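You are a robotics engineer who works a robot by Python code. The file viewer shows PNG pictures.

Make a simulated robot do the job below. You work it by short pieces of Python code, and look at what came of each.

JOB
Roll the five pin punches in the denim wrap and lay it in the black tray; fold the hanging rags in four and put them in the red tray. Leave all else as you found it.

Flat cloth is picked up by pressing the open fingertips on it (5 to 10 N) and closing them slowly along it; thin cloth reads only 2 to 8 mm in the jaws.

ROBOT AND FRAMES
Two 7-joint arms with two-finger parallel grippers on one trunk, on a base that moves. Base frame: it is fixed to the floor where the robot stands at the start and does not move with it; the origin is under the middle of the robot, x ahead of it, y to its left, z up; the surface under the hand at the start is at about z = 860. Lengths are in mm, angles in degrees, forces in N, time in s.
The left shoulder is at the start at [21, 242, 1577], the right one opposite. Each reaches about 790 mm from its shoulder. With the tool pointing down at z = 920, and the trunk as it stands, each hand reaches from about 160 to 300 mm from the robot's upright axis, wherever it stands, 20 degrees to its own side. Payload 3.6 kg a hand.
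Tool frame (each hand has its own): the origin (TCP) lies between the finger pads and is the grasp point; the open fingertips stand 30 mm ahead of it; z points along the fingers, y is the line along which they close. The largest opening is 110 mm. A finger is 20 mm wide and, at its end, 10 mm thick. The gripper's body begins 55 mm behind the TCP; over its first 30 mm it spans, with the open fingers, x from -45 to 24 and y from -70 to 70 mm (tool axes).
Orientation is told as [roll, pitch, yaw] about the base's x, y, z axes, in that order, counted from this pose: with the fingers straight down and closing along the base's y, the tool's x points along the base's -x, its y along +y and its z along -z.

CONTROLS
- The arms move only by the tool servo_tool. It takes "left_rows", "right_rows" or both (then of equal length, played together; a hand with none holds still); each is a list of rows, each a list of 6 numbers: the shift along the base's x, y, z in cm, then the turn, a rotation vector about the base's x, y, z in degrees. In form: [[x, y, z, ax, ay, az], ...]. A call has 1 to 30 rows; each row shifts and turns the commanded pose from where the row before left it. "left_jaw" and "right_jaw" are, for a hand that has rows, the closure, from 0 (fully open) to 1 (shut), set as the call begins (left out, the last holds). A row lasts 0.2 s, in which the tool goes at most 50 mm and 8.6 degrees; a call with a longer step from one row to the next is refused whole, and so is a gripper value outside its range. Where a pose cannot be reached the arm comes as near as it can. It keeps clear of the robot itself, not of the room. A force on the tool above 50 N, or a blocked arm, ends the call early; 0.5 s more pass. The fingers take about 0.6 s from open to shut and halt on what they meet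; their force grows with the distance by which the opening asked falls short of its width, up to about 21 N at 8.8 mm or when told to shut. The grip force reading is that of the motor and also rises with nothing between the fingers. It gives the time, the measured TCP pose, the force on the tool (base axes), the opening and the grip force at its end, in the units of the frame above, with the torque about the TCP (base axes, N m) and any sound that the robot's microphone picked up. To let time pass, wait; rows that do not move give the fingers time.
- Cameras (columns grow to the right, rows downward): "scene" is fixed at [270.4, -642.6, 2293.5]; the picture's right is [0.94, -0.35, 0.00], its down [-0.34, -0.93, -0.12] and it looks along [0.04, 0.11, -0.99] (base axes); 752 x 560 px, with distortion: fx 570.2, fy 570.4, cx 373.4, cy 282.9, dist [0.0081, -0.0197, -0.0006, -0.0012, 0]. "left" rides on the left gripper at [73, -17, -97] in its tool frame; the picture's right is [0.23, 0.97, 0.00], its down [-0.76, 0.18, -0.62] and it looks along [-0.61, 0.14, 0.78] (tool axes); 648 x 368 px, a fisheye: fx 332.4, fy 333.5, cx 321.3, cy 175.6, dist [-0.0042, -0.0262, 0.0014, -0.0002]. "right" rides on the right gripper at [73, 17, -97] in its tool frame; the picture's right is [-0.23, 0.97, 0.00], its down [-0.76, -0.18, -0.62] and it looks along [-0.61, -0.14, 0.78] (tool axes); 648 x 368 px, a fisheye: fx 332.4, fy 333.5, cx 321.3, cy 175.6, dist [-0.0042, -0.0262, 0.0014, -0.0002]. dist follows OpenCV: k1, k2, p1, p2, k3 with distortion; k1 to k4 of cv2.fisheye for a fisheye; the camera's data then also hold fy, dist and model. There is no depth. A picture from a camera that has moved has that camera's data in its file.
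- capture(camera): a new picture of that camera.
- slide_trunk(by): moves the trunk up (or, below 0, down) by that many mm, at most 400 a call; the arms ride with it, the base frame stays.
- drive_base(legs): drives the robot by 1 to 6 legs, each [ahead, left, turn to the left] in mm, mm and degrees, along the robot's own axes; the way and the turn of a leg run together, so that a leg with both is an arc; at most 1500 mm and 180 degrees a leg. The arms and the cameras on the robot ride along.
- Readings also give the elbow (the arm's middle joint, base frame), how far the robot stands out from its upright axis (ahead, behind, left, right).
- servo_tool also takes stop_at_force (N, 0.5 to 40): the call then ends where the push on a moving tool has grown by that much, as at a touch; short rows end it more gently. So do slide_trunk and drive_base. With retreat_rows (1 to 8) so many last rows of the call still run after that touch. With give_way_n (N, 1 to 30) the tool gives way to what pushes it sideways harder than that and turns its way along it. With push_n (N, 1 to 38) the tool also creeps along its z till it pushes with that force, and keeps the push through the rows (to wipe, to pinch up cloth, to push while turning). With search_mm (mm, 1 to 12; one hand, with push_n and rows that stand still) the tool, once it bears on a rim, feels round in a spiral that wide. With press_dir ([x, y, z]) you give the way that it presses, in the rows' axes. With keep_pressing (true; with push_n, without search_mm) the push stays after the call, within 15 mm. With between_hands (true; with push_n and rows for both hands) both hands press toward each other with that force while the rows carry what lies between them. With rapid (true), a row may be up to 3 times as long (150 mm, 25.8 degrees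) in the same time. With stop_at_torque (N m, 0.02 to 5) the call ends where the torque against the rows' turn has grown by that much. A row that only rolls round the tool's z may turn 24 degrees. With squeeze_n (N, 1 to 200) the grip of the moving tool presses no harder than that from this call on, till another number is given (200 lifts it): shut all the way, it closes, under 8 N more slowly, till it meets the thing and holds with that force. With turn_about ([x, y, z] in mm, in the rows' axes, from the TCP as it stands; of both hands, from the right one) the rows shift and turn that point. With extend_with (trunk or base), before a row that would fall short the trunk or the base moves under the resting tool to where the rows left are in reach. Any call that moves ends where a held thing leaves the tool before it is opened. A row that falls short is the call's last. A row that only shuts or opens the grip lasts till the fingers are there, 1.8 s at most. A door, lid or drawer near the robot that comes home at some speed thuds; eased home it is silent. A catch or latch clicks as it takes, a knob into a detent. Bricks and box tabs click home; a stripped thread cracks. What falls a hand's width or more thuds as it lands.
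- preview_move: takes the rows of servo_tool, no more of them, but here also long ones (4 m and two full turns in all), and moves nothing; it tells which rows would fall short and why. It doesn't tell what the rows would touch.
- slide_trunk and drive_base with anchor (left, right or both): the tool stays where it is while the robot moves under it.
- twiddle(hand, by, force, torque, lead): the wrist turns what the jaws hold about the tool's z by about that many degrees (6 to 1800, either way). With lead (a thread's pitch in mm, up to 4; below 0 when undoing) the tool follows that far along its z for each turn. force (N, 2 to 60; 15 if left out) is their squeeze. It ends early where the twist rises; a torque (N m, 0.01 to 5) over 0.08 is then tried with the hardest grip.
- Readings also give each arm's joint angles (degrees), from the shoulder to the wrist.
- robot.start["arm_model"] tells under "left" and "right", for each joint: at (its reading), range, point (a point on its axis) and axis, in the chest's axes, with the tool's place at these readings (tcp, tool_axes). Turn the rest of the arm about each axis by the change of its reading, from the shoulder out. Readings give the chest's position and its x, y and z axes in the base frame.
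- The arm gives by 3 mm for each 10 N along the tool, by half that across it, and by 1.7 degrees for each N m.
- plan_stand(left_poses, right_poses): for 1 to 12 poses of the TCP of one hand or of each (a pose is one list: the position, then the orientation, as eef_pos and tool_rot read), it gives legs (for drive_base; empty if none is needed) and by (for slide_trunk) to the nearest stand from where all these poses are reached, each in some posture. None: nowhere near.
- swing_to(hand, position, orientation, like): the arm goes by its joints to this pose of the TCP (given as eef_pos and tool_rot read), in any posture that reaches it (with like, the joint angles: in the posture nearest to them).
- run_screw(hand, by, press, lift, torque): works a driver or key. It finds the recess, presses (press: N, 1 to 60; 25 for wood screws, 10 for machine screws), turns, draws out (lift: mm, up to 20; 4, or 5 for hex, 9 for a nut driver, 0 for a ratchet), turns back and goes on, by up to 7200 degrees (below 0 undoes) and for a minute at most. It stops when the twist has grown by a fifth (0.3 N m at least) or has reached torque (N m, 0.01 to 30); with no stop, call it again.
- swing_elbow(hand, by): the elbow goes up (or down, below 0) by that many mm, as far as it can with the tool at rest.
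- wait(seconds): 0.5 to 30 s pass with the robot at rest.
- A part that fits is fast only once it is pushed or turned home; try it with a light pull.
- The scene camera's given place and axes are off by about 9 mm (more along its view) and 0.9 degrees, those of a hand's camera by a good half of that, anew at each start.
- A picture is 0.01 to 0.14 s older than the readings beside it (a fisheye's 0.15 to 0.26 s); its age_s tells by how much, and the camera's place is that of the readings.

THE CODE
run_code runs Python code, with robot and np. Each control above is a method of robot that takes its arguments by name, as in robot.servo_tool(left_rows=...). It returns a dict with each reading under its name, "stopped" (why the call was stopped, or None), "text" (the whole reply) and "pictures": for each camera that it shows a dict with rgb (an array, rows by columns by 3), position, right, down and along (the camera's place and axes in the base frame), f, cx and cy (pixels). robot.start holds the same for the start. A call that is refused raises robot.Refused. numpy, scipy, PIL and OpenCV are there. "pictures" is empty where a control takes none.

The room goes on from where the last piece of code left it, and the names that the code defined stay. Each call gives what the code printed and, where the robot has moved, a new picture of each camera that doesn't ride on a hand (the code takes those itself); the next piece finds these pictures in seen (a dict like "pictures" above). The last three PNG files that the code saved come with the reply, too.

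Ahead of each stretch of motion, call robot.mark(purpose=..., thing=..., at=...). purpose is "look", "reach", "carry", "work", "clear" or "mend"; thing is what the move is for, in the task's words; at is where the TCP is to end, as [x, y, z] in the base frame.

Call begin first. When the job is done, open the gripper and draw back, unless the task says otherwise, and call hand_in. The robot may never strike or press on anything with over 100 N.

Request:
begin()

```text
The code runs in /workdir/runs/start0.
t: 0.0
left_eef_pos: [344.0, -27.0, 1103.8]
left_tool_rot: [0.0, 0.5, 0.0]
left_force: [0.0, 0.0, 0.0]
left_torque: [0.0, 0.0, 0.0]
left_gripper_width: 109.9
left_finger_force: 0.0
left_joint angles: [19.2, -8.0, -44.9, 76.6, 48.3, -118.3, 85.7]
left_elbow: [139.8, 177.9, 1294.0]
right_eef_pos: [28.7, -596.5, 1077.9]
right_tool_rot: [0.3, 0.0, 0.1]
right_force: [0.0, 0.0, 0.0]
right_torque: [0.0, 0.0, 0.0]
right_gripper_width: 109.9
right_finger_force: 0.2
right_joint angles: [14.7, 8.3, 102.8, 88.5, 126.0, 114.4, 38.0]
right_elbow: [91.0, -315.2, 1280.0]
trunk travel left (down, up): [-690.0, 73.0]
robot x, y, heading: [1.0, -1.7, 0.1]
stands out: [400.0, 270.0, 300.0, 670.0]
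chest position: [0.7, -0.4, 1576.6]
chest axes: [[1.0, 0.0, -0.0016], [0.0, 1.0, 0.0002], [0.0016, -0.0002, 1.0]]
at 0 s; pictures: scene
```

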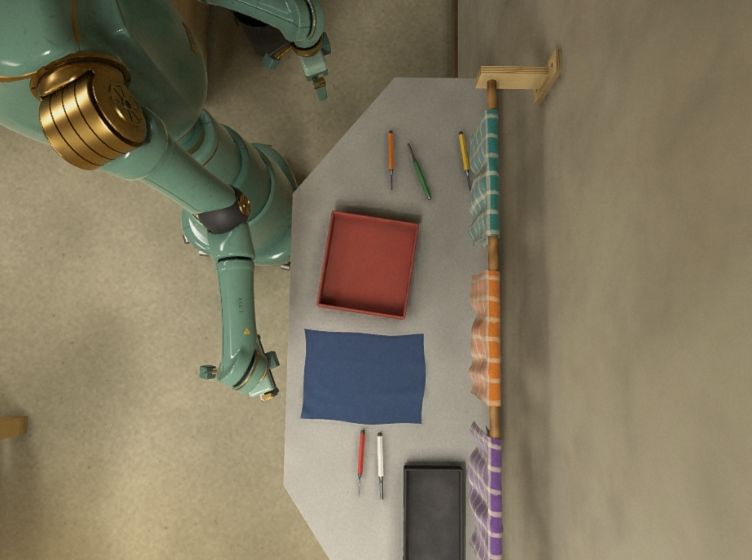

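```python
import numpy as np, cv2, json
from PIL import Image
print(robot.start.keys())
for k,v in robot.start.items():
    if k not in ('pictures','text'): print(k, v)
for cam in ['scene','left','right']:
    r = robot.capture(camera=cam)
    p = r['pictures'][cam]
    print(cam, {k:(v if k!='rgb' else v.shape) for k,v in p.items()})
    im = Image.fromarray(p['rgb'])
    im = im.resize((im.width*2, im.height*2), Image.LANCZOS)
    im.save(f'{cam}0.png')
```

```text
dict_keys(['stopped', 'text', 't', 'left_eef_pos', 'left_tool_rot', 'left_force', 'left_torque', 'left_gripper_width', 'left_finger_force', 'left_joint angles', 'left_elbow', 'right_eef_pos', 'right_tool_rot', 'right_force', 'right_torque', 'right_gripper_width', 'right_finger_force', 'right_joint angles', 'right_elbow', 'trunk travel left (down, up)', 'robot x, y, heading', 'stands out', 'chest position', 'chest axes', 'pictures', 'arm_model'])
stopped None
t 0.0
left_eef_pos [344.0, -27.0, 1103.8]
left_tool_rot [0.0, 0.5, 0.0]
left_force [0.0, 0.0, 0.0]
left_torque [0.0, 0.0, 0.0]
left_gripper_width 109.9
left_finger_force 0.0
left_joint angles [19.2, -8.0, -44.9, 76.6, 48.3, -118.3, 85.7]
left_elbow [139.8, 177.9, 1294.0]
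right_eef_pos [28.7, -596.5, 1077.9]
right_tool_rot [0.3, 0.0, 0.1]
right_force [0.0, 0.0, 0.0]
right_torque [0.0, 0.0, 0.0]
right_gripper_width 109.9
right_finger_force 0.2
right_joint angles [14.7, 8.3, 102.8, 88.5, 126.0, 114.4, 38.0]
right_elbow [91.0, -315.2, 1280.0]
trunk travel left (down, up) [-690.0, 73.0]
robot x, y, heading [1.0, -1.7, 0.1]
stands out [400.0, 270.0, 300.0, 670.0]
chest position [0.7, -0.4, 1576.6]
chest axes [[1.0, 0.0, -0.0016], [0.0, 1.0, 0.0002], [0.0016, -0.0002, 1.0]]
arm_model {'left': {'at': [19.23, -8.03, -44.89, 76.58, 48.31, -118.31, 85.65], 'range': [[-66.0, 170.0], [-23.0, 147.0], [-147.0, 147.0], [2.0, 144.0], [-164.0, 164.0], [-164.0, 164.0], [-172.0, 172.0]], 'point': [[19.7, 174.0, 0.2], [19.7, 242.1, 0.2], [50.2, 229.0, -87.3], [140.1, 178.0, -281.9], [209.0, 113.2, -301.4], [345.1, -26.3, -281.6], [344.7, -26.4, -336.6]], 'axis': [[0.0, -1.0, 0.0002], [0.9441, 0.0001, 0.3295], [-0.3263, 0.1399, 0.9349], [-0.699, -0.7015, -0.139], [-0.6947, 0.7122, -0.1008], [-0.8598, -0.0647, 0.5065], [0.0073, 0.0007, 1.0]], 'slides': [False, False, False, False, False, False, False], 'tcp': [343.7, -26.4, -471.6], 'tool_axes': [[-1.0, 0.0007, 0.0073], [0.0007, 1.0, -0.0007], [-0.0073, -0.0007, -1.0]]}, 'right': {'at': [14.72, 8.31, 102.84, 88.46, 126.04, 114.38, 37.99], 'range': [[-66.0, 170.0], [-23.0, 147.0], [-147.0, 147.0], [2.0, 144.0], [-164.0, 164.0], [-164.0, 164.0], [-172.0, 172.0]], 'point': [[19.7, -173.3, 0.3], [19.7, -241.4, 0.3], [43.3, -254.9, -89.3], [90.9, -314.6, -295.9], [76.0, -407.3, -318.9], [28.2, -597.0, -308.3], [28.4, -596.7, -363.3]], 'axis': [[0.0, -1.0, 0.0002], [-0.9671, -0.0001, -0.2544], [0.2517, -0.1447, -0.9569], [-0.9348, 0.2198, -0.2791], [-0.2438, -0.9683, 0.0543], [0.5352, -0.6794, -0.5019], [0.0026, 0.0046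, -1.0]], 'slides': [False, False, False, False, False, False, False], 'tcp': [28.7, -596.1, -498.3], 'tool_axes': [[-1.0, -0.0013, -0.0026], [-0.0013, 1.0, 0.0046], [0.0026, 0.0046, -1.0]]}}
scene {'position': array([ 270.4, -642.6, 2293.5]), 'right': array([ 0.9379, -0.3468,  0.    ]), 'down': array([-0.3445, -0.9316, -0.1163]), 'along': array([ 0.0403,  0.1091, -0.9932]), 'f': 570.2, 'cx': 373.4, 'cy': 282.9, 'fy': 570.4, 'dist': array([ 0.0081, -0.0197, -0.0006, -0.0012,  0.    ]), 'model': 'radial', 'age_s': 0.106, 'rgb': (560, 752, 3)}
left {'position': array([ 270.1,  -43.5, 1201.1]), 'right': array([-0.2277,  0.9737,  0.0038]), 'down': array([0.7686, 0.1774, 0.6147]), 'along': array([ 0.5979,  0.1428, -0.7887]), 'f': 332.4, 'cx': 321.3, 'cy': 175.6, 'fy': 333.5, 'dist': array([-0.0042, -0.0262,  0.0014, -0.0002]), 'model': 'fisheye', 'age_s': 0.171, 'rgb': (368, 648, 3)}
right {'position': array([ -43.8, -580.8, 1175.5]), 'right': array([0.2249, 0.9743, 0.0061]), 'down': array([ 0.763 , -0.18  ,  0.6209]), 'along': array([ 0.6061, -0.135 , -0.7839]), 'f': 332.4, 'cx': 321.3, 'cy': 175.6, 'fy': 333.5, 'dist': array([-0.0042, -0.0262,  0.0014, -0.0002]), 'model': 'fisheye', 'age_s': 0.215, 'rgb': (368, 648, 3)}
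at 0 s; pictures: scene0.png, left0.png, right0.png
```

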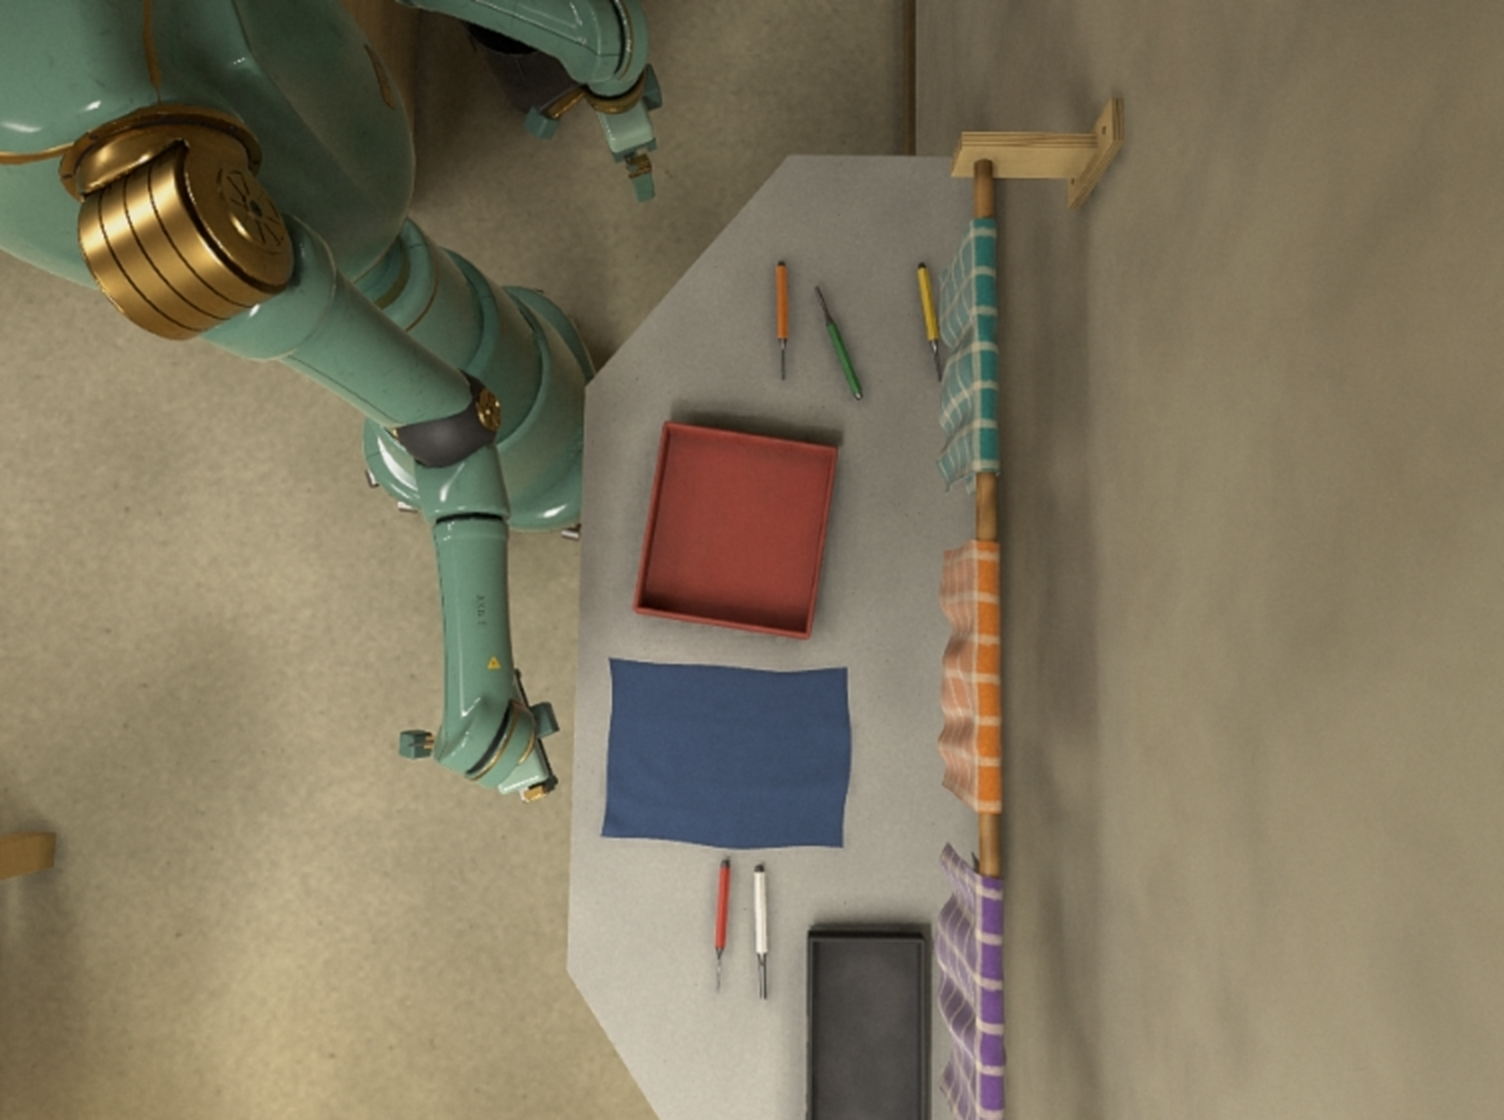

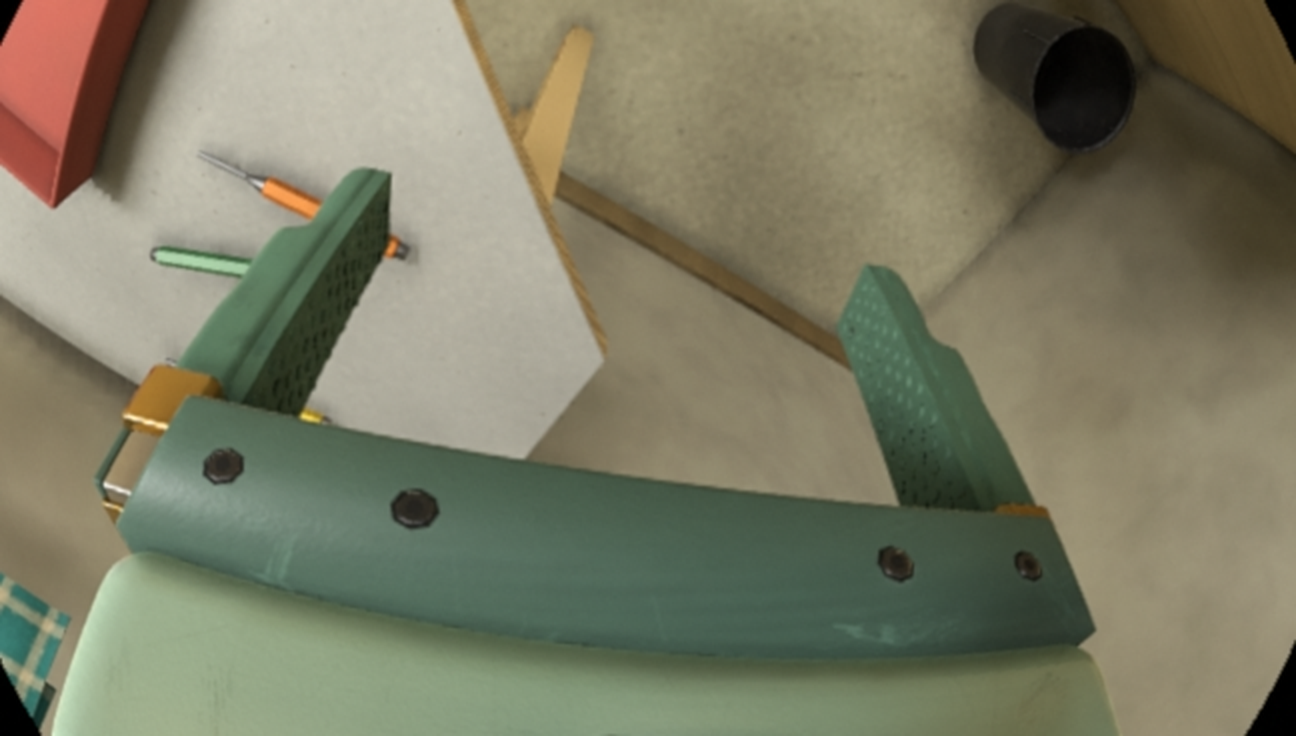

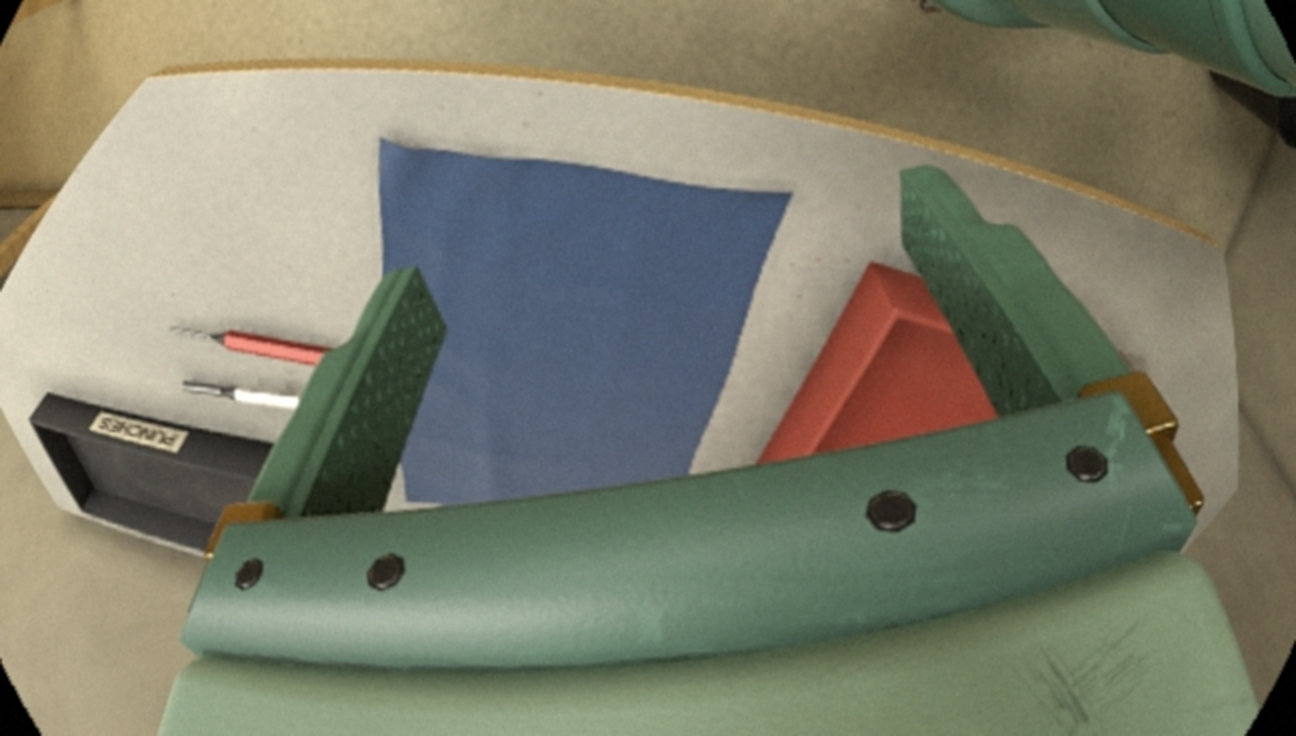

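```python
import numpy as np, cv2
from PIL import Image, ImageDraw
from scipy.spatial.transform import Rotation as Rot
np.set_printoptions(precision=1, suppress=True, linewidth=150)
def Kof(p): return np.array([[p['f'],0,p['cx']],[0,p.get('fy',p['f']),p['cy']],[0,0,1.]])
def Rof(p): return np.array([p['right'],p['down'],p['along']],float)
def rays(p, uv):
    uv=np.array(uv,float).reshape(-1,1,2)
    if p['model']=='fisheye':
        d=np.array(p['dist'],float)
        x=(uv[:,0,0]-p['cx'])/p['f']; y=(uv[:,0,1]-p['cy'])/p['fy']
        rd=np.hypot(x,y); th=rd.copy()
        for _ in range(20):
            f=th*(1+d[0]*th**2+d[1]*th**4+d[2]*th**6+d[3]*th**8)-rd
            df=1+3*d[0]*th**2+5*d[1]*th**4+7*d[2]*th**6+9*d[3]*th**8
            th-=f/df
        s=np.where(rd>1e-9,np.sin(th)/np.maximum(rd,1e-9),1)
        v=np.stack([x*s,y*s,np.cos(th)],1)
    else:
        n=cv2.undistortPoints(uv,Kof(p),np.array(p['dist'],float)).reshape(-1,2)
        v=np.c_[n,np.ones(len(n))]
    v=v@Rof(p); return v/np.linalg.norm(v,axis=1,keepdims=True)
def onz(p,uv,z):
    v=rays(p,uv); o=np.array(p['position'],float)
    t=(z-o[2])/v[:,2]; return o+v*t[:,None]
def proj(p,P):
    P=np.array(P,float).reshape(-1,3); c=(P-np.array(p['position']))@Rof(p).T
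    d=np.array(p['dist'],float)
    if p['model']=='fisheye':
        r=np.hypot(c[:,0],c[:,1]); th=np.arctan2(r,c[:,2])
        td=th*(1+d[0]*th**2+d[1]*th**4+d[2]*th**6+d[3]*th**8)
        td=np.where(th>1.45,9,td)
        s=td/np.maximum(r,1e-9); x=c[:,0]*s; y=c[:,1]*s
    else:
        x0=c[:,0]/c[:,2]; y0=c[:,1]/c[:,2]; r2=x0**2+y0**2
        k=1+d[0]*r2+d[1]*r2**2+d[4]*r2**3
        x=x0*k+2*d[2]*x0*y0+d[3]*(r2+2*x0**2); y=y0*k+d[2]*(r2+2*y0**2)+2*d[3]*x0*y0
    return np.c_[x*p['f']+p['cx'],y*p['fy']+p['cy']]
def tri(obs):
    A=np.zeros((3,3)); b=np.zeros(3); L=[]
    for p,uv in obs:
        v=rays(p,[uv])[0]; o=np.array(p['position'],float); M=np.eye(3)-np.outer(v,v); A+=M; b+=M@o; L.append((M,o))
    X=np.linalg.solve(A,b); return X,[round(float(np.linalg.norm(M@(X-o))),1) for M,o in L]
def cap(c): return robot.capture(camera=c)['pictures'][c]
def crop(p,box,s,name):
    im=Image.fromarray(p['rgb']).crop(box); im=im.resize((int(im.width*s),int(im.height*s)),Image.BICUBIC); im.save(name); return im
S0=cap('scene'); L0=cap('left'); R0=cap('right')
print('denim corner tri', tri([(S0,(305,329.5)),(R0,(395.5,96.5))]), tri([(S0,(301,417.5)),(R0,(190.5,69.5))]))
print('table corners', tri([(S0,(284,485)),(R0,(74,38.5))]), tri([(S0,(394,77.5)),(L0,(302,181))]))
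print('orange tip', tri([(S0,(391.5,189)),(L0,(100,76.5))]), 'green butt',tri([(S0,(429,199)),(L0,(76,127.5))]))
print('red tray corner', tri([(S0,(316.5,305)),(R0,(444,156))]), tri([(S0,(420,223)),(L0,(27,103))]))
print('black corner', tri([(S0,(404,466)),(R0,(140,240))]))
for n,uv in dict(t1=(293,193),t2=(284,485),t3=(394,77.5),t4=(475,78),t5=(329,559),d1=(305,329.5),d2=(423.5,334),d3=(421.5,423.5),d4=(301,417.5)).items():
    print(n,onz(S0,[uv],860)[0])
crop(S0,(376,30,576,300),5,'a.png'); crop(S0,(376,290,576,560),5,'b.png')
```

```text
denim corner tri (array([ 124.9, -533.5,  840.2]), [1.0, 1.0]) (array([  39.6, -740.6,  843.2]), [4.7, 4.7])
table corners (array([ -55.1, -877.3,  845. ]), [5.6, 5.6]) (array([567.5,   6.5, 840. ]), [10.5, 10.5])
orange tip (array([ 445.4, -279.2,  868.4]), [11.1, 11.1]) green butt (array([ 528.3, -337. ,  866.3]), [9.6, 9.6])
red tray corner (array([ 177.3, -492.8,  894.8]), [1.1, 1.1]) (array([ 475.1, -394.8,  907.4]), [12.3, 12.3])
black corner (array([ 242.2, -929.3,  882.4]), [1.4, 1.4])
t1 [ 215.2 -194.7  860. ]
t2 [ -46.2 -873.4  860. ]
t3 [569.    7.7 860. ]
t4 [769.2 -67.7 860. ]
t5 [   -1.6 -1072.7   860. ]
d1 [ 127. -536.  860.]
d2 [ 401.6 -649.6  860. ]
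d3 [ 318.9 -852.8  860. ]
d4 [  45.8 -736.3  860. ]
at 0 s; pictures: a.png, b.png
```

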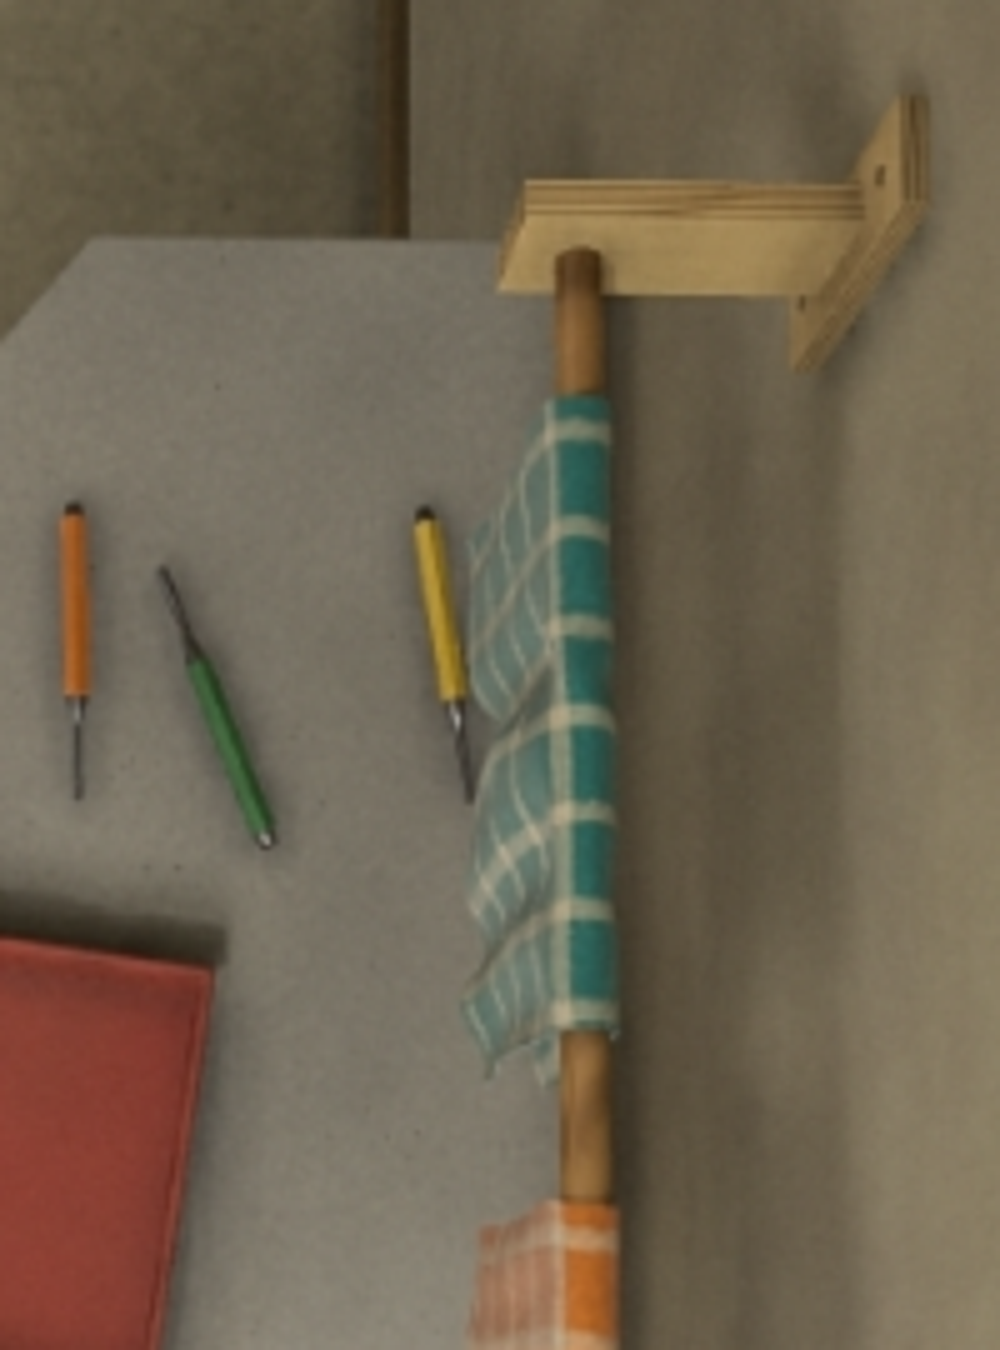

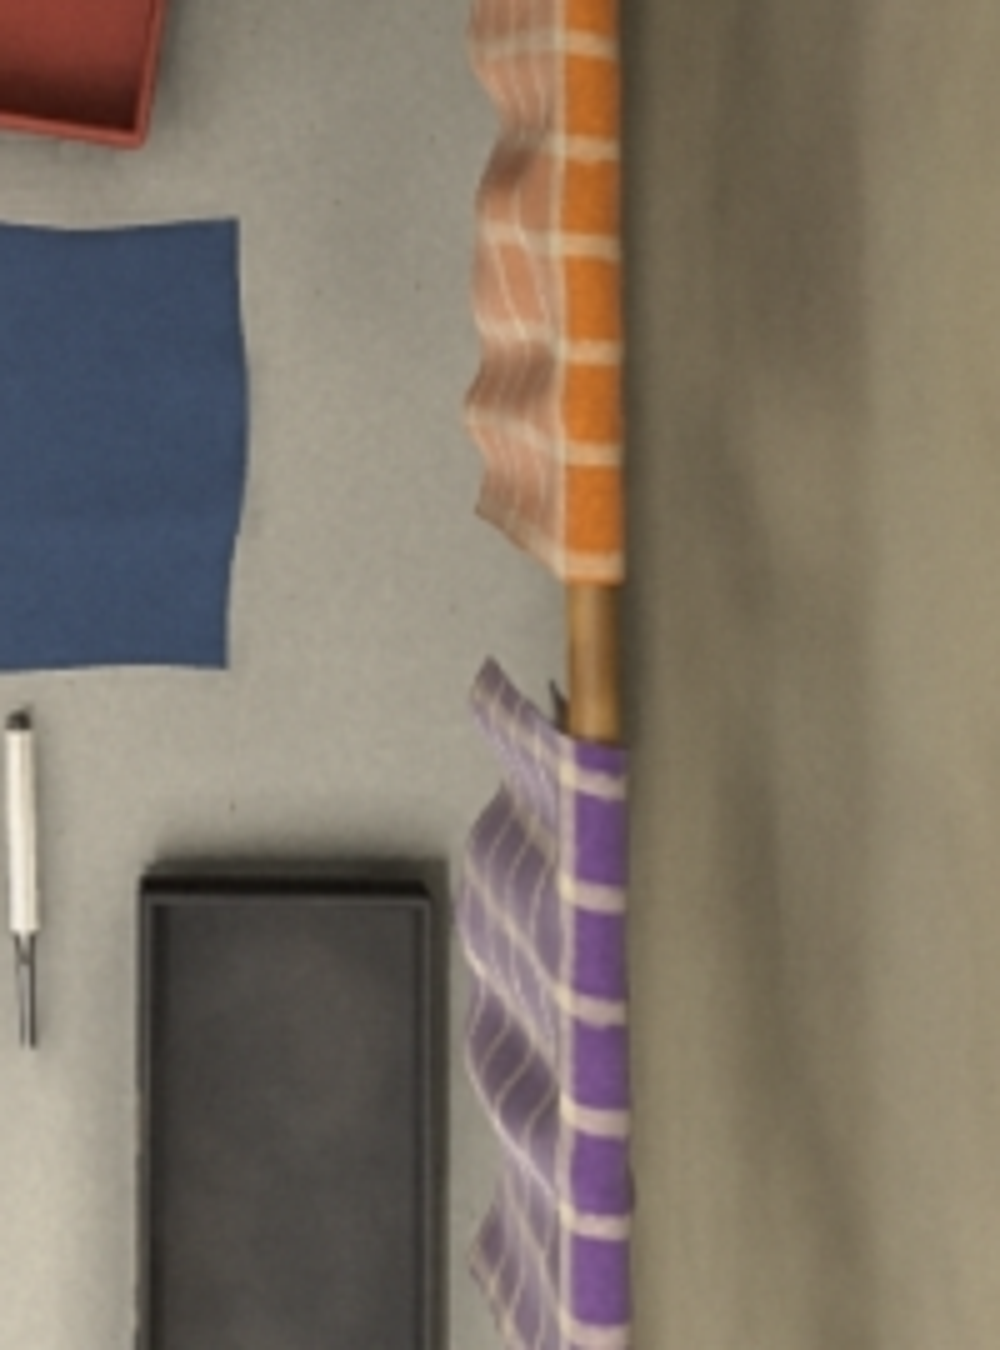

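```python
import time
TH=np.radians(-21.0)
RT=np.array([[np.cos(TH),-np.sin(TH),0],[np.sin(TH),np.cos(TH),0],[0,0,1]])
def B(P): return np.array(P,float)@RT.T   # table -> base
def T(P): return np.array(P,float)@RT     # base -> table
def onX(p,uv,X):
    v=T(rays(p,uv)); o=T(p['position']); t=(X-o[0])/v[:,0]; return o+v*t[:,None]
def ortho(p,z,name=None,X=(230,830),Y=(-1150,250),s=1.0,grid=50):
    xs=np.arange(X[1],X[0],-1/s); ys=np.arange(Y[1],Y[0],-1/s)
    XX,YY=np.meshgrid(xs,ys,indexing='ij')
    uv=proj(p,B(np.c_[XX.ravel(),YY.ravel(),np.full(XX.size,z)])).reshape(*XX.shape,2).astype(np.float32)
    im=cv2.remap(p['rgb'],uv[...,0],uv[...,1],cv2.INTER_CUBIC)
    raw=im.copy()
    if grid:
        ov=im.copy()
        for x in range(int(np.ceil(X[0]/grid))*grid,int(X[1]),grid):
            r=int(round((X[1]-x)*s)); cv2.line(ov,(0,r),(im.shape[1],r),(255,255,0),1)
        for y in range(int(np.ceil(Y[0]/grid))*grid,int(Y[1]),grid):
            c=int(round((Y[1]-y)*s)); cv2.line(ov,(c,0),(c,im.shape[0]),(255,255,0),1)
        im=cv2.addWeighted(ov,0.25,im,0.75,0)
        for x in range(int(np.ceil(X[0]/grid))*grid,int(X[1]),grid):
            r=int(round((X[1]-x)*s)); cv2.putText(im,str(x),(2,r-2),0,0.4,(255,255,255),1)
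        for y in range(int(np.ceil(Y[0]/grid))*grid,int(Y[1]),grid):
            c=int(round((Y[1]-y)*s)); cv2.putText(im,str(y),(c+1,12),0,0.4,(255,255,255),1)
    if name: Image.fromarray(im).save(name)
    return raw
ortho(S0,860,'a.png',s=1.2)
print('cam',T(S0['position']))
print('wall floor line',T(onz(S0,[(452,10),(452,70)],0)), T(onz(S0,[(457.5,10),(457.5,70)],80)))
for Xw in (790,810,830):
    print(Xw,'plate', onX(S0,[(561.5,49.5),(561.5,70),(537,102)],Xw))
for Xr in (660,680,700,720):
    print(Xr,'rod',onX(S0,[(491.7,85),(493,255),(494.7,420)],Xr).tolist())
print('L0 table far corner', T(onz(L0,[(262,229),(302,181),(0,148),(60,190)],860)))
print('R0 table', T(onz(R0,[(74,38.5),(0,150),(30,256),(100,277),(611,125),(618,245)],860)))
print('R0 black tray', T(onz(R0,[(24,197.5)],860)),T(onz(R0,[(15.5,210),(40,258)],895)))
print('teal corner L0', T(rays(L0,[(34,308)])), T(L0['position']))
print('tri teal', [ (T(tri([(L0,(34,308)),(S0,uv)])[0]),tri([(L0,(34,308)),(S0,uv)])[1]) for uv in [(470,138)]])
```

```text
cam [ 482.7 -503.  2293.5]
wall floor line [[802.3 946.4   0. ]
 [801.1 676.    0. ]] [[813.9 896.1  80. ]
 [812.5 635.1  80. ]]
790 plate [[ 790.    -3.1 1395.4]
 [ 790.   -37.5 1392.6]
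 [ 790.   -28.9 1250. ]]
810 plate [[ 810.    29.5 1337. ]
 [ 810.    -7.2 1334. ]
 [ 810.     2.  1182.1]]
830 plate [[ 830.    62.  1278.5]
 [ 830.    23.1 1275.3]
 [ 830.    32.9 1114.1]]
660 rod [[660.0, -96.16159225123363, 1456.3400162828834], [660.0, -360.12507497287845, 1450.7892199569314], [660.0, -602.1798742145861, 1448.9201067838414]]
680 rod [[680.0, -50.26002853346108, 1361.8911342183837], [680.0, -344.00402672864016, 1355.7140937840763], [680.0, -613.3675908795548, 1353.6341061627518]]
700 rod [[700.0, -4.358464815688649, 1267.4422521538843], [700.0, -327.88297848440186, 1260.6389676112212], [700.0, -624.5553075445233, 1258.348105541662]]
720 rod [[720.0, 41.543098902083784, 1172.9933700893846], [720.0, -311.76193024016357, 1165.5638414383661], [720.0, -635.7430242094919, 1163.0621049205722]]
L0 table far corner [[ 622.2  189.4  860. ]
 [ 508.7  190.5  860. ]
 [ 770.  -330.3  860. ]
 [ 771.  -157.2  860. ]]
R0 table [[  254.6  -830.1   860. ]
 [  433.6 -1085.6   860. ]
 [  758.5 -1193.7   860. ]
 [  750.5  -951.    860. ]
 [  261.3  -106.2   860. ]
 [  529.5   220.4   860. ]]
R0 black tray [[  541.6 -1068.6   860. ]] [[  541.2 -1067.6   895. ]
 [  685.1 -1081.5   895. ]]
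teal corner L0 [[ 0.9 -0.3 -0.2]] [ 267.7   56.2 1201.1]
tri teal [(array([ 681.8,  -56.2, 1103.6]), [10.7, 10.7])]
at 0 s; pictures: a.png
```

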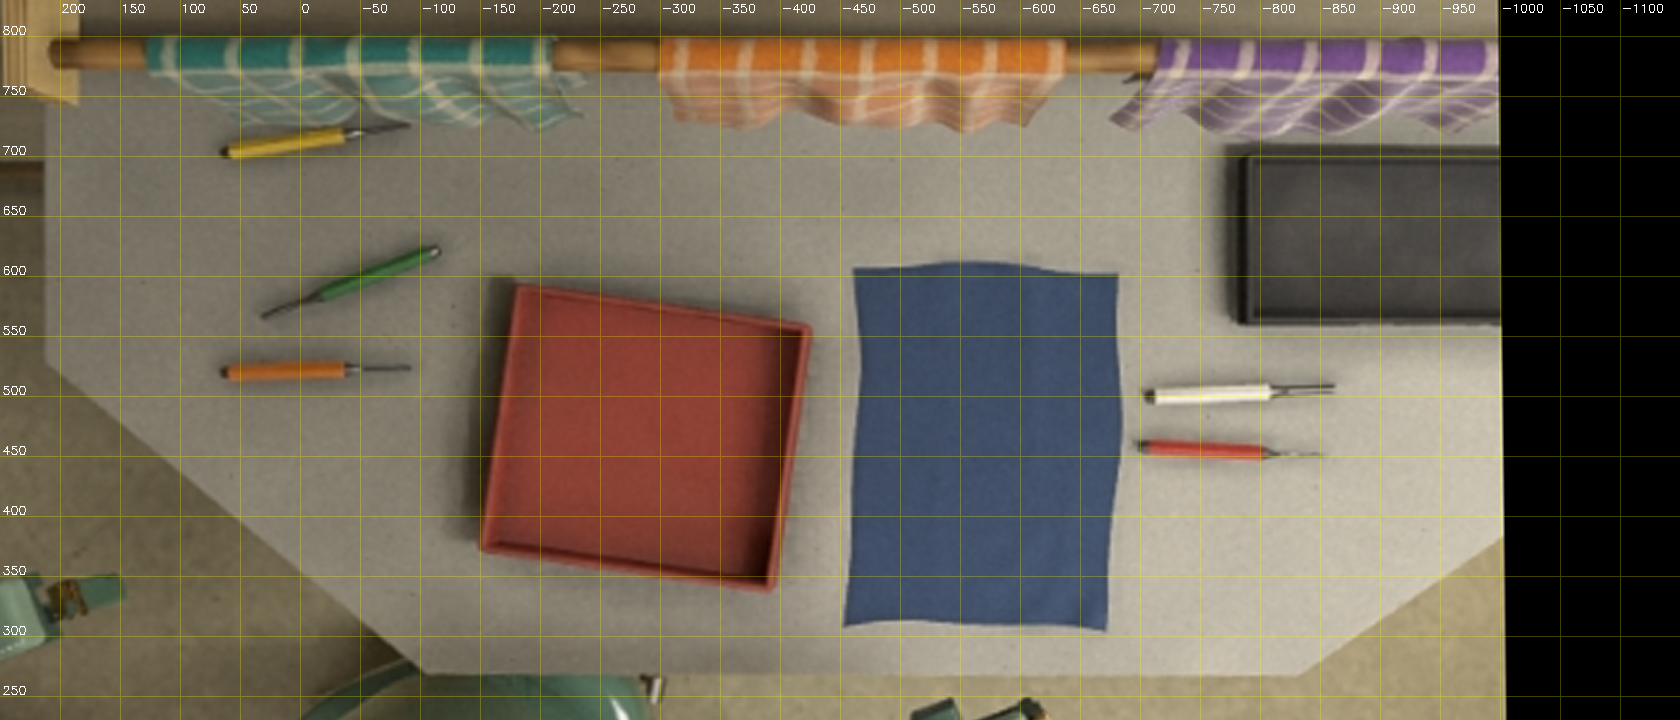

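```python
R00=np.diag([-1.,1,-1])
def rpy2R(rpy): return Rot.from_euler('xyz',rpy,degrees=True).as_matrix()@R00
def R2rpy(R): return Rot.from_matrix(R@R00.T).as_euler('xyz',degrees=True)
def rot(ax,deg): 
    ax=np.array(ax,float); return Rot.from_rotvec(ax/np.linalg.norm(ax)*np.radians(deg)).as_matrix()
def OT(yaw=0,pitch=0,roll=0):
    # tool orientation in the table frame: yaw first, then lean about table X (roll), then about table Y (pitch; <0: fingers point forward)
    return rot([0,1,0],pitch)@rot([1,0,0],roll)@rot([0,0,1],yaw)@R00
def poseB(P,R): return [float(x) for x in B(P)]+[float(x) for x in R2rpy(RT@R)]
def ps(l=None,r=None):
    kw={}
    if l: kw['left_poses']=[poseB(*a) for a in l]
    if r: kw['right_poses']=[poseB(*a) for a in r]
    o=robot.plan_stand(**kw); return o['text'] if isinstance(o,dict) else o
print(ps(l=[([705,15,892],OT(-83))]))
print(ps(l=[([705,15,892],OT(-83)),([400,-550,892],OT(-90))]))
print(ps(l=[([705,15,892],OT(97)),([400,-550,892],OT(90))]))
print(ps(l=[([705,15,892],OT(-83)),([400,-550,892],OT(-90))], r=[([500,-760,892],OT(90)),([400,-550,892],OT(90))]))
print(ps(l=[([520,15,892],OT(-90)),([400,-550,892],OT(-90))], r=[([500,-760,892],OT(90)),([400,-550,892],OT(90))]))
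print(ps(r=[([630,-920,892],OT(90)),([400,-550,892],OT(90))]))
```

```text
legs: [[150.0, -75.0, 0.0], [0.0, 0.0, -30.0]]
by: -400.0
legs: [[0.0, -375.0, 0.0], [0.0, 0.0, -30.0]]
by: -400.0
legs: [[0.0, -375.0, 0.0], [0.0, 0.0, -30.0]]
by: -400.0
legs: [[0.0, -375.0, 0.0], [0.0, 0.0, -30.0]]
by: -400.0
legs: [[0.0, -450.0, 0.0], [0.0, 0.0, -15.0]]
by: -300.0
legs: [[-75.0, -525.0, 0.0]]
by: -300.0
at 0 s; pictures: scene
```

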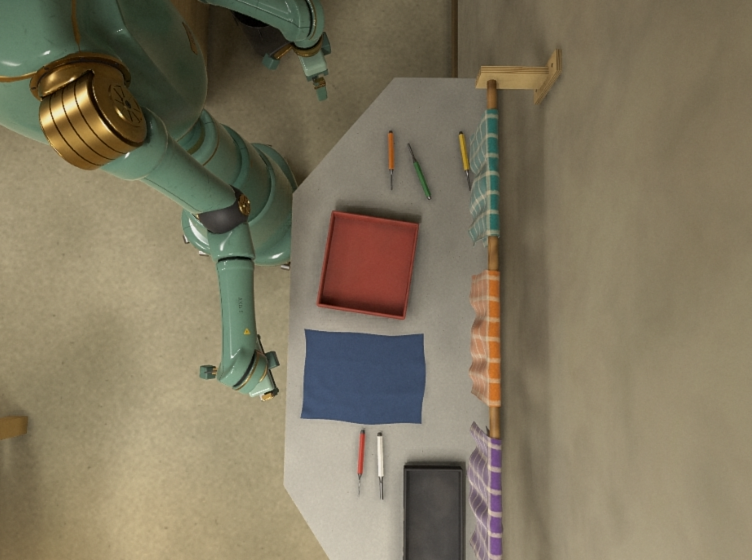

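```python
AM=robot.start['arm_model']
class Arm:
    def __init__(s,h):
        m=AM[h]; s.at=np.array(m['at']); s.rng=np.array(m['range']); s.pt=np.array(m['point']); 
        s.ax=np.array(m['axis']); s.ax/=np.linalg.norm(s.ax,axis=1,keepdims=True)
        s.tcp=np.array(m['tcp']); s.R=Rot.from_matrix(np.array(m['tool_axes']).T).as_matrix()
        s.K=[np.array([[0,-a[2],a[1]],[a[2],0,-a[0]],[-a[1],a[0],0]]) for a in s.ax]; s.K2=[k@k for k in s.K]
    def fk(s,q):
        R=np.eye(3); t=np.zeros(3); P=np.zeros((7,3)); A=np.zeros((7,3)); d=np.radians(np.array(q)-s.at)
        for i in range(7):
            P[i]=R@s.pt[i]+t; A[i]=R@s.ax[i]
            Ri=np.eye(3)+np.sin(d[i])*s.K[i]+(1-np.cos(d[i]))*s.K2[i]
            t=t+R@(s.pt[i]-Ri@s.pt[i]); R=R@Ri
        return R@s.tcp+t,R@s.R,P,A
    def ik(s,p,Rt,q0,it=60,mar=2):
        q=np.array(q0,float)
        for k in range(it):
            x,R,P,A=s.fk(q); e=np.r_[(p-x)/200,Rot.from_matrix(Rt@R.T).as_rotvec()]
            if np.linalg.norm(e)<1e-3: break
            J=np.r_[np.cross(A,x-P).T/200,A.T]
            w=np.ones(7)
            for _ in range(3):
                Jw=J*w; dq=w*(Jw.T@np.linalg.solve(Jw@Jw.T+0.002*np.eye(6),e))
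                bad=((q<=s.rng[:,0]+mar)&(dq<0))|((q>=s.rng[:,1]-mar)&(dq>0))
                if not bad.any(): break
                w[bad]=0
            n=np.abs(dq).max(); dq*=min(1,0.3/max(n,1e-9))
            q=np.clip(q+np.degrees(dq),s.rng[:,0]+mar,s.rng[:,1]-mar)
        return q,np.linalg.norm(e[:3])*200,np.degrees(np.linalg.norm(e[3:]))
ARM={h:Arm(h) for h in ('left','right')}
def chestT(X,Y,z,head=0,bow=0): return np.array([X,Y,z],float), rot([0,0,1],head)@rot([0,1,0],bow)
def ikT(h,ch,P,R,q0,**k):
    c,Rc=ch; q,ep,er=ARM[h].ik(Rc.T@(np.array(P,float)-c),Rc.T@R,q0,**k)
    _,_,Pj,_=ARM[h].fk(q); return q,ep,er,Pj@Rc.T+c
rng=np.random.default_rng(0)
def sols(h,ch,P,R,n=40):
    out=[]
    for i in range(n):
        q0=rng.uniform(ARM[h].rng[:,0],ARM[h].rng[:,1]); q0[:4]=[40,30,0,70]+rng.normal(0,25,4)
        q,ep,er,Pj=ikT(h,ch,P,R,np.clip(q0,ARM[h].rng[:,0]+3,ARM[h].rng[:,1]-3))
        if ep<1 and er<0.5: out.append((q,Pj[3]))
    return out
for h in ARM:
    x,R,P,A=ARM[h].fk(np.zeros(7)); print(h,x,'\n',R,'\n',P,'\n',np.round(A,2).tolist())
    print(np.linalg.norm(P[3]-P[1]),np.linalg.norm(P[5]-P[3]))
print(robot.preview_move(left_rows=[[0,0,-40,0,0,0]])['text'])
print(robot.preview_move(left_rows=[[32,-21,-21,0,0,0]])['text'])
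print(robot.preview_move(left_rows=[[45,-21,-21,0,0,0]])['text'])
```

```text
left [  20.   242.  -789.7] 
 [[-1.  0.  0.]
 [ 0.  1. -0.]
 [-0. -0. -1.]] 
 [[  19.7  174.     0.2]
 [  19.7  242.1    0.2]
 [  19.7  242.1  -93.4]
 [  49.   242.  -311.8]
 [  19.8  242.  -403.8]
 [  19.9  242.  -599.7]
 [  20.   241.9 -654.7]] 
 [[0.0, -1.0, 0.0], [1.0, 0.0, 0.0], [-0.0, 0.0, 1.0], [-0.0, -1.0, 0.0], [-0.0, 0.0, 1.0], [-0.0, -0.87, 0.5], [-0.0, 0.0, 1.0]]
313.34391865708983 289.41904421528835
right [  20.  -241.5 -789.7] 
 [[-1.  0.  0.]
 [ 0.  1. -0.]
 [-0. -0. -1.]] 
 [[  19.7 -173.3    0.3]
 [  19.7 -241.4    0.3]
 [  19.8 -241.4  -93.3]
 [  49.  -241.5 -311.6]
 [  19.8 -241.4 -403.8]
 [  19.9 -241.5 -599.7]
 [  20.  -241.5 -654.7]] 
 [[0.0, -1.0, 0.0], [-1.0, -0.0, -0.0], [0.0, -0.0, -1.0], [0.0, -1.0, 0.0], [0.0, -0.0, -1.0], [0.0, -0.87, -0.5], [0.0, -0.0, -1.0]]
313.31636081045804 289.5344340440041
left hand would fall short: row 1 (row 1: the arm would meet the robot's body; short by 263.0 mm and 0.0 degrees; the last pose is in reach with the trunk moved by -300.0 mm; with extend_with the robot looks for a place from which the rows are in reach)
left hand would fall short: row 1 (row 1: the arm would meet the robot's body; short by 348.0 mm and 0.0 degrees; no clear posture reaches the last pose from here; it does with the base 212.0 mm ahead and -212.0 to the left and the trunk moved by -300.0; with extend_with the robot looks for a place from which the rows are in reach)
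left hand would fall short: row 1 (row 1: joint 2 at its end (1 is at the shoulder); short by 441.0 mm and 0.0 degrees; no clear posture reaches the last pose from here; it does with the base 318.0 mm ahead and -318.0 to the left and the trunk moved by -300.0; with extend_with the robot looks for a place from which the rows are in reach)
at 0 s; pictures: scene
```

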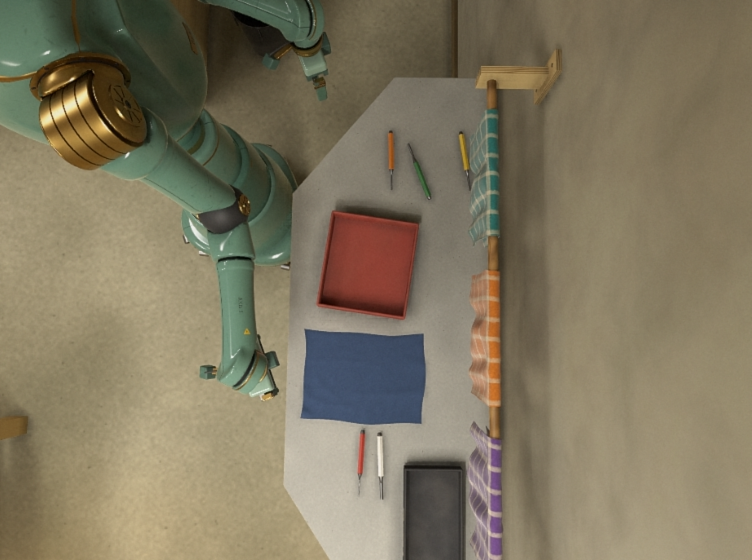

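```python
s=3
im=crop(S0,(0,0,400,300),s,'a.png'); d=ImageDraw.Draw(im)
a=np.linspace(0,2*np.pi,90)
for z,r,c in [(100,270,'red'),(500,130,'blue'),(860,130,'yellow'),(1100,130,'magenta'),(1300,170,'cyan'),(1577,170,'white')]:
    uv=(proj(S0,np.c_[r*np.cos(a),r*np.sin(a),np.full(90,z)])+0.5)*s
    d.line([tuple(x) for x in uv],fill=c,width=1)
for h in ('left','right'):
    for P in (robot.start[h+'_eef_pos'],robot.start[h+'_elbow'],np.array(robot.start[h+'_eef_pos'])+[0,60,-30],np.array(robot.start[h+'_eef_pos'])+[0,-60,-30]):
        u,v=(proj(S0,P)[0]+0.5)*s; d.ellipse([u-3,v-3,u+3,v+3],outline='red')
im.save('a.png')
crop(S0,(180,310,320,420),8,'b.png')
print(proj(S0,R0['position']),proj(S0,L0['position']))
```

```text
[[209.9 376.3]] [[270.   68.8]]
at 0 s; pictures: a.png, b.png
```

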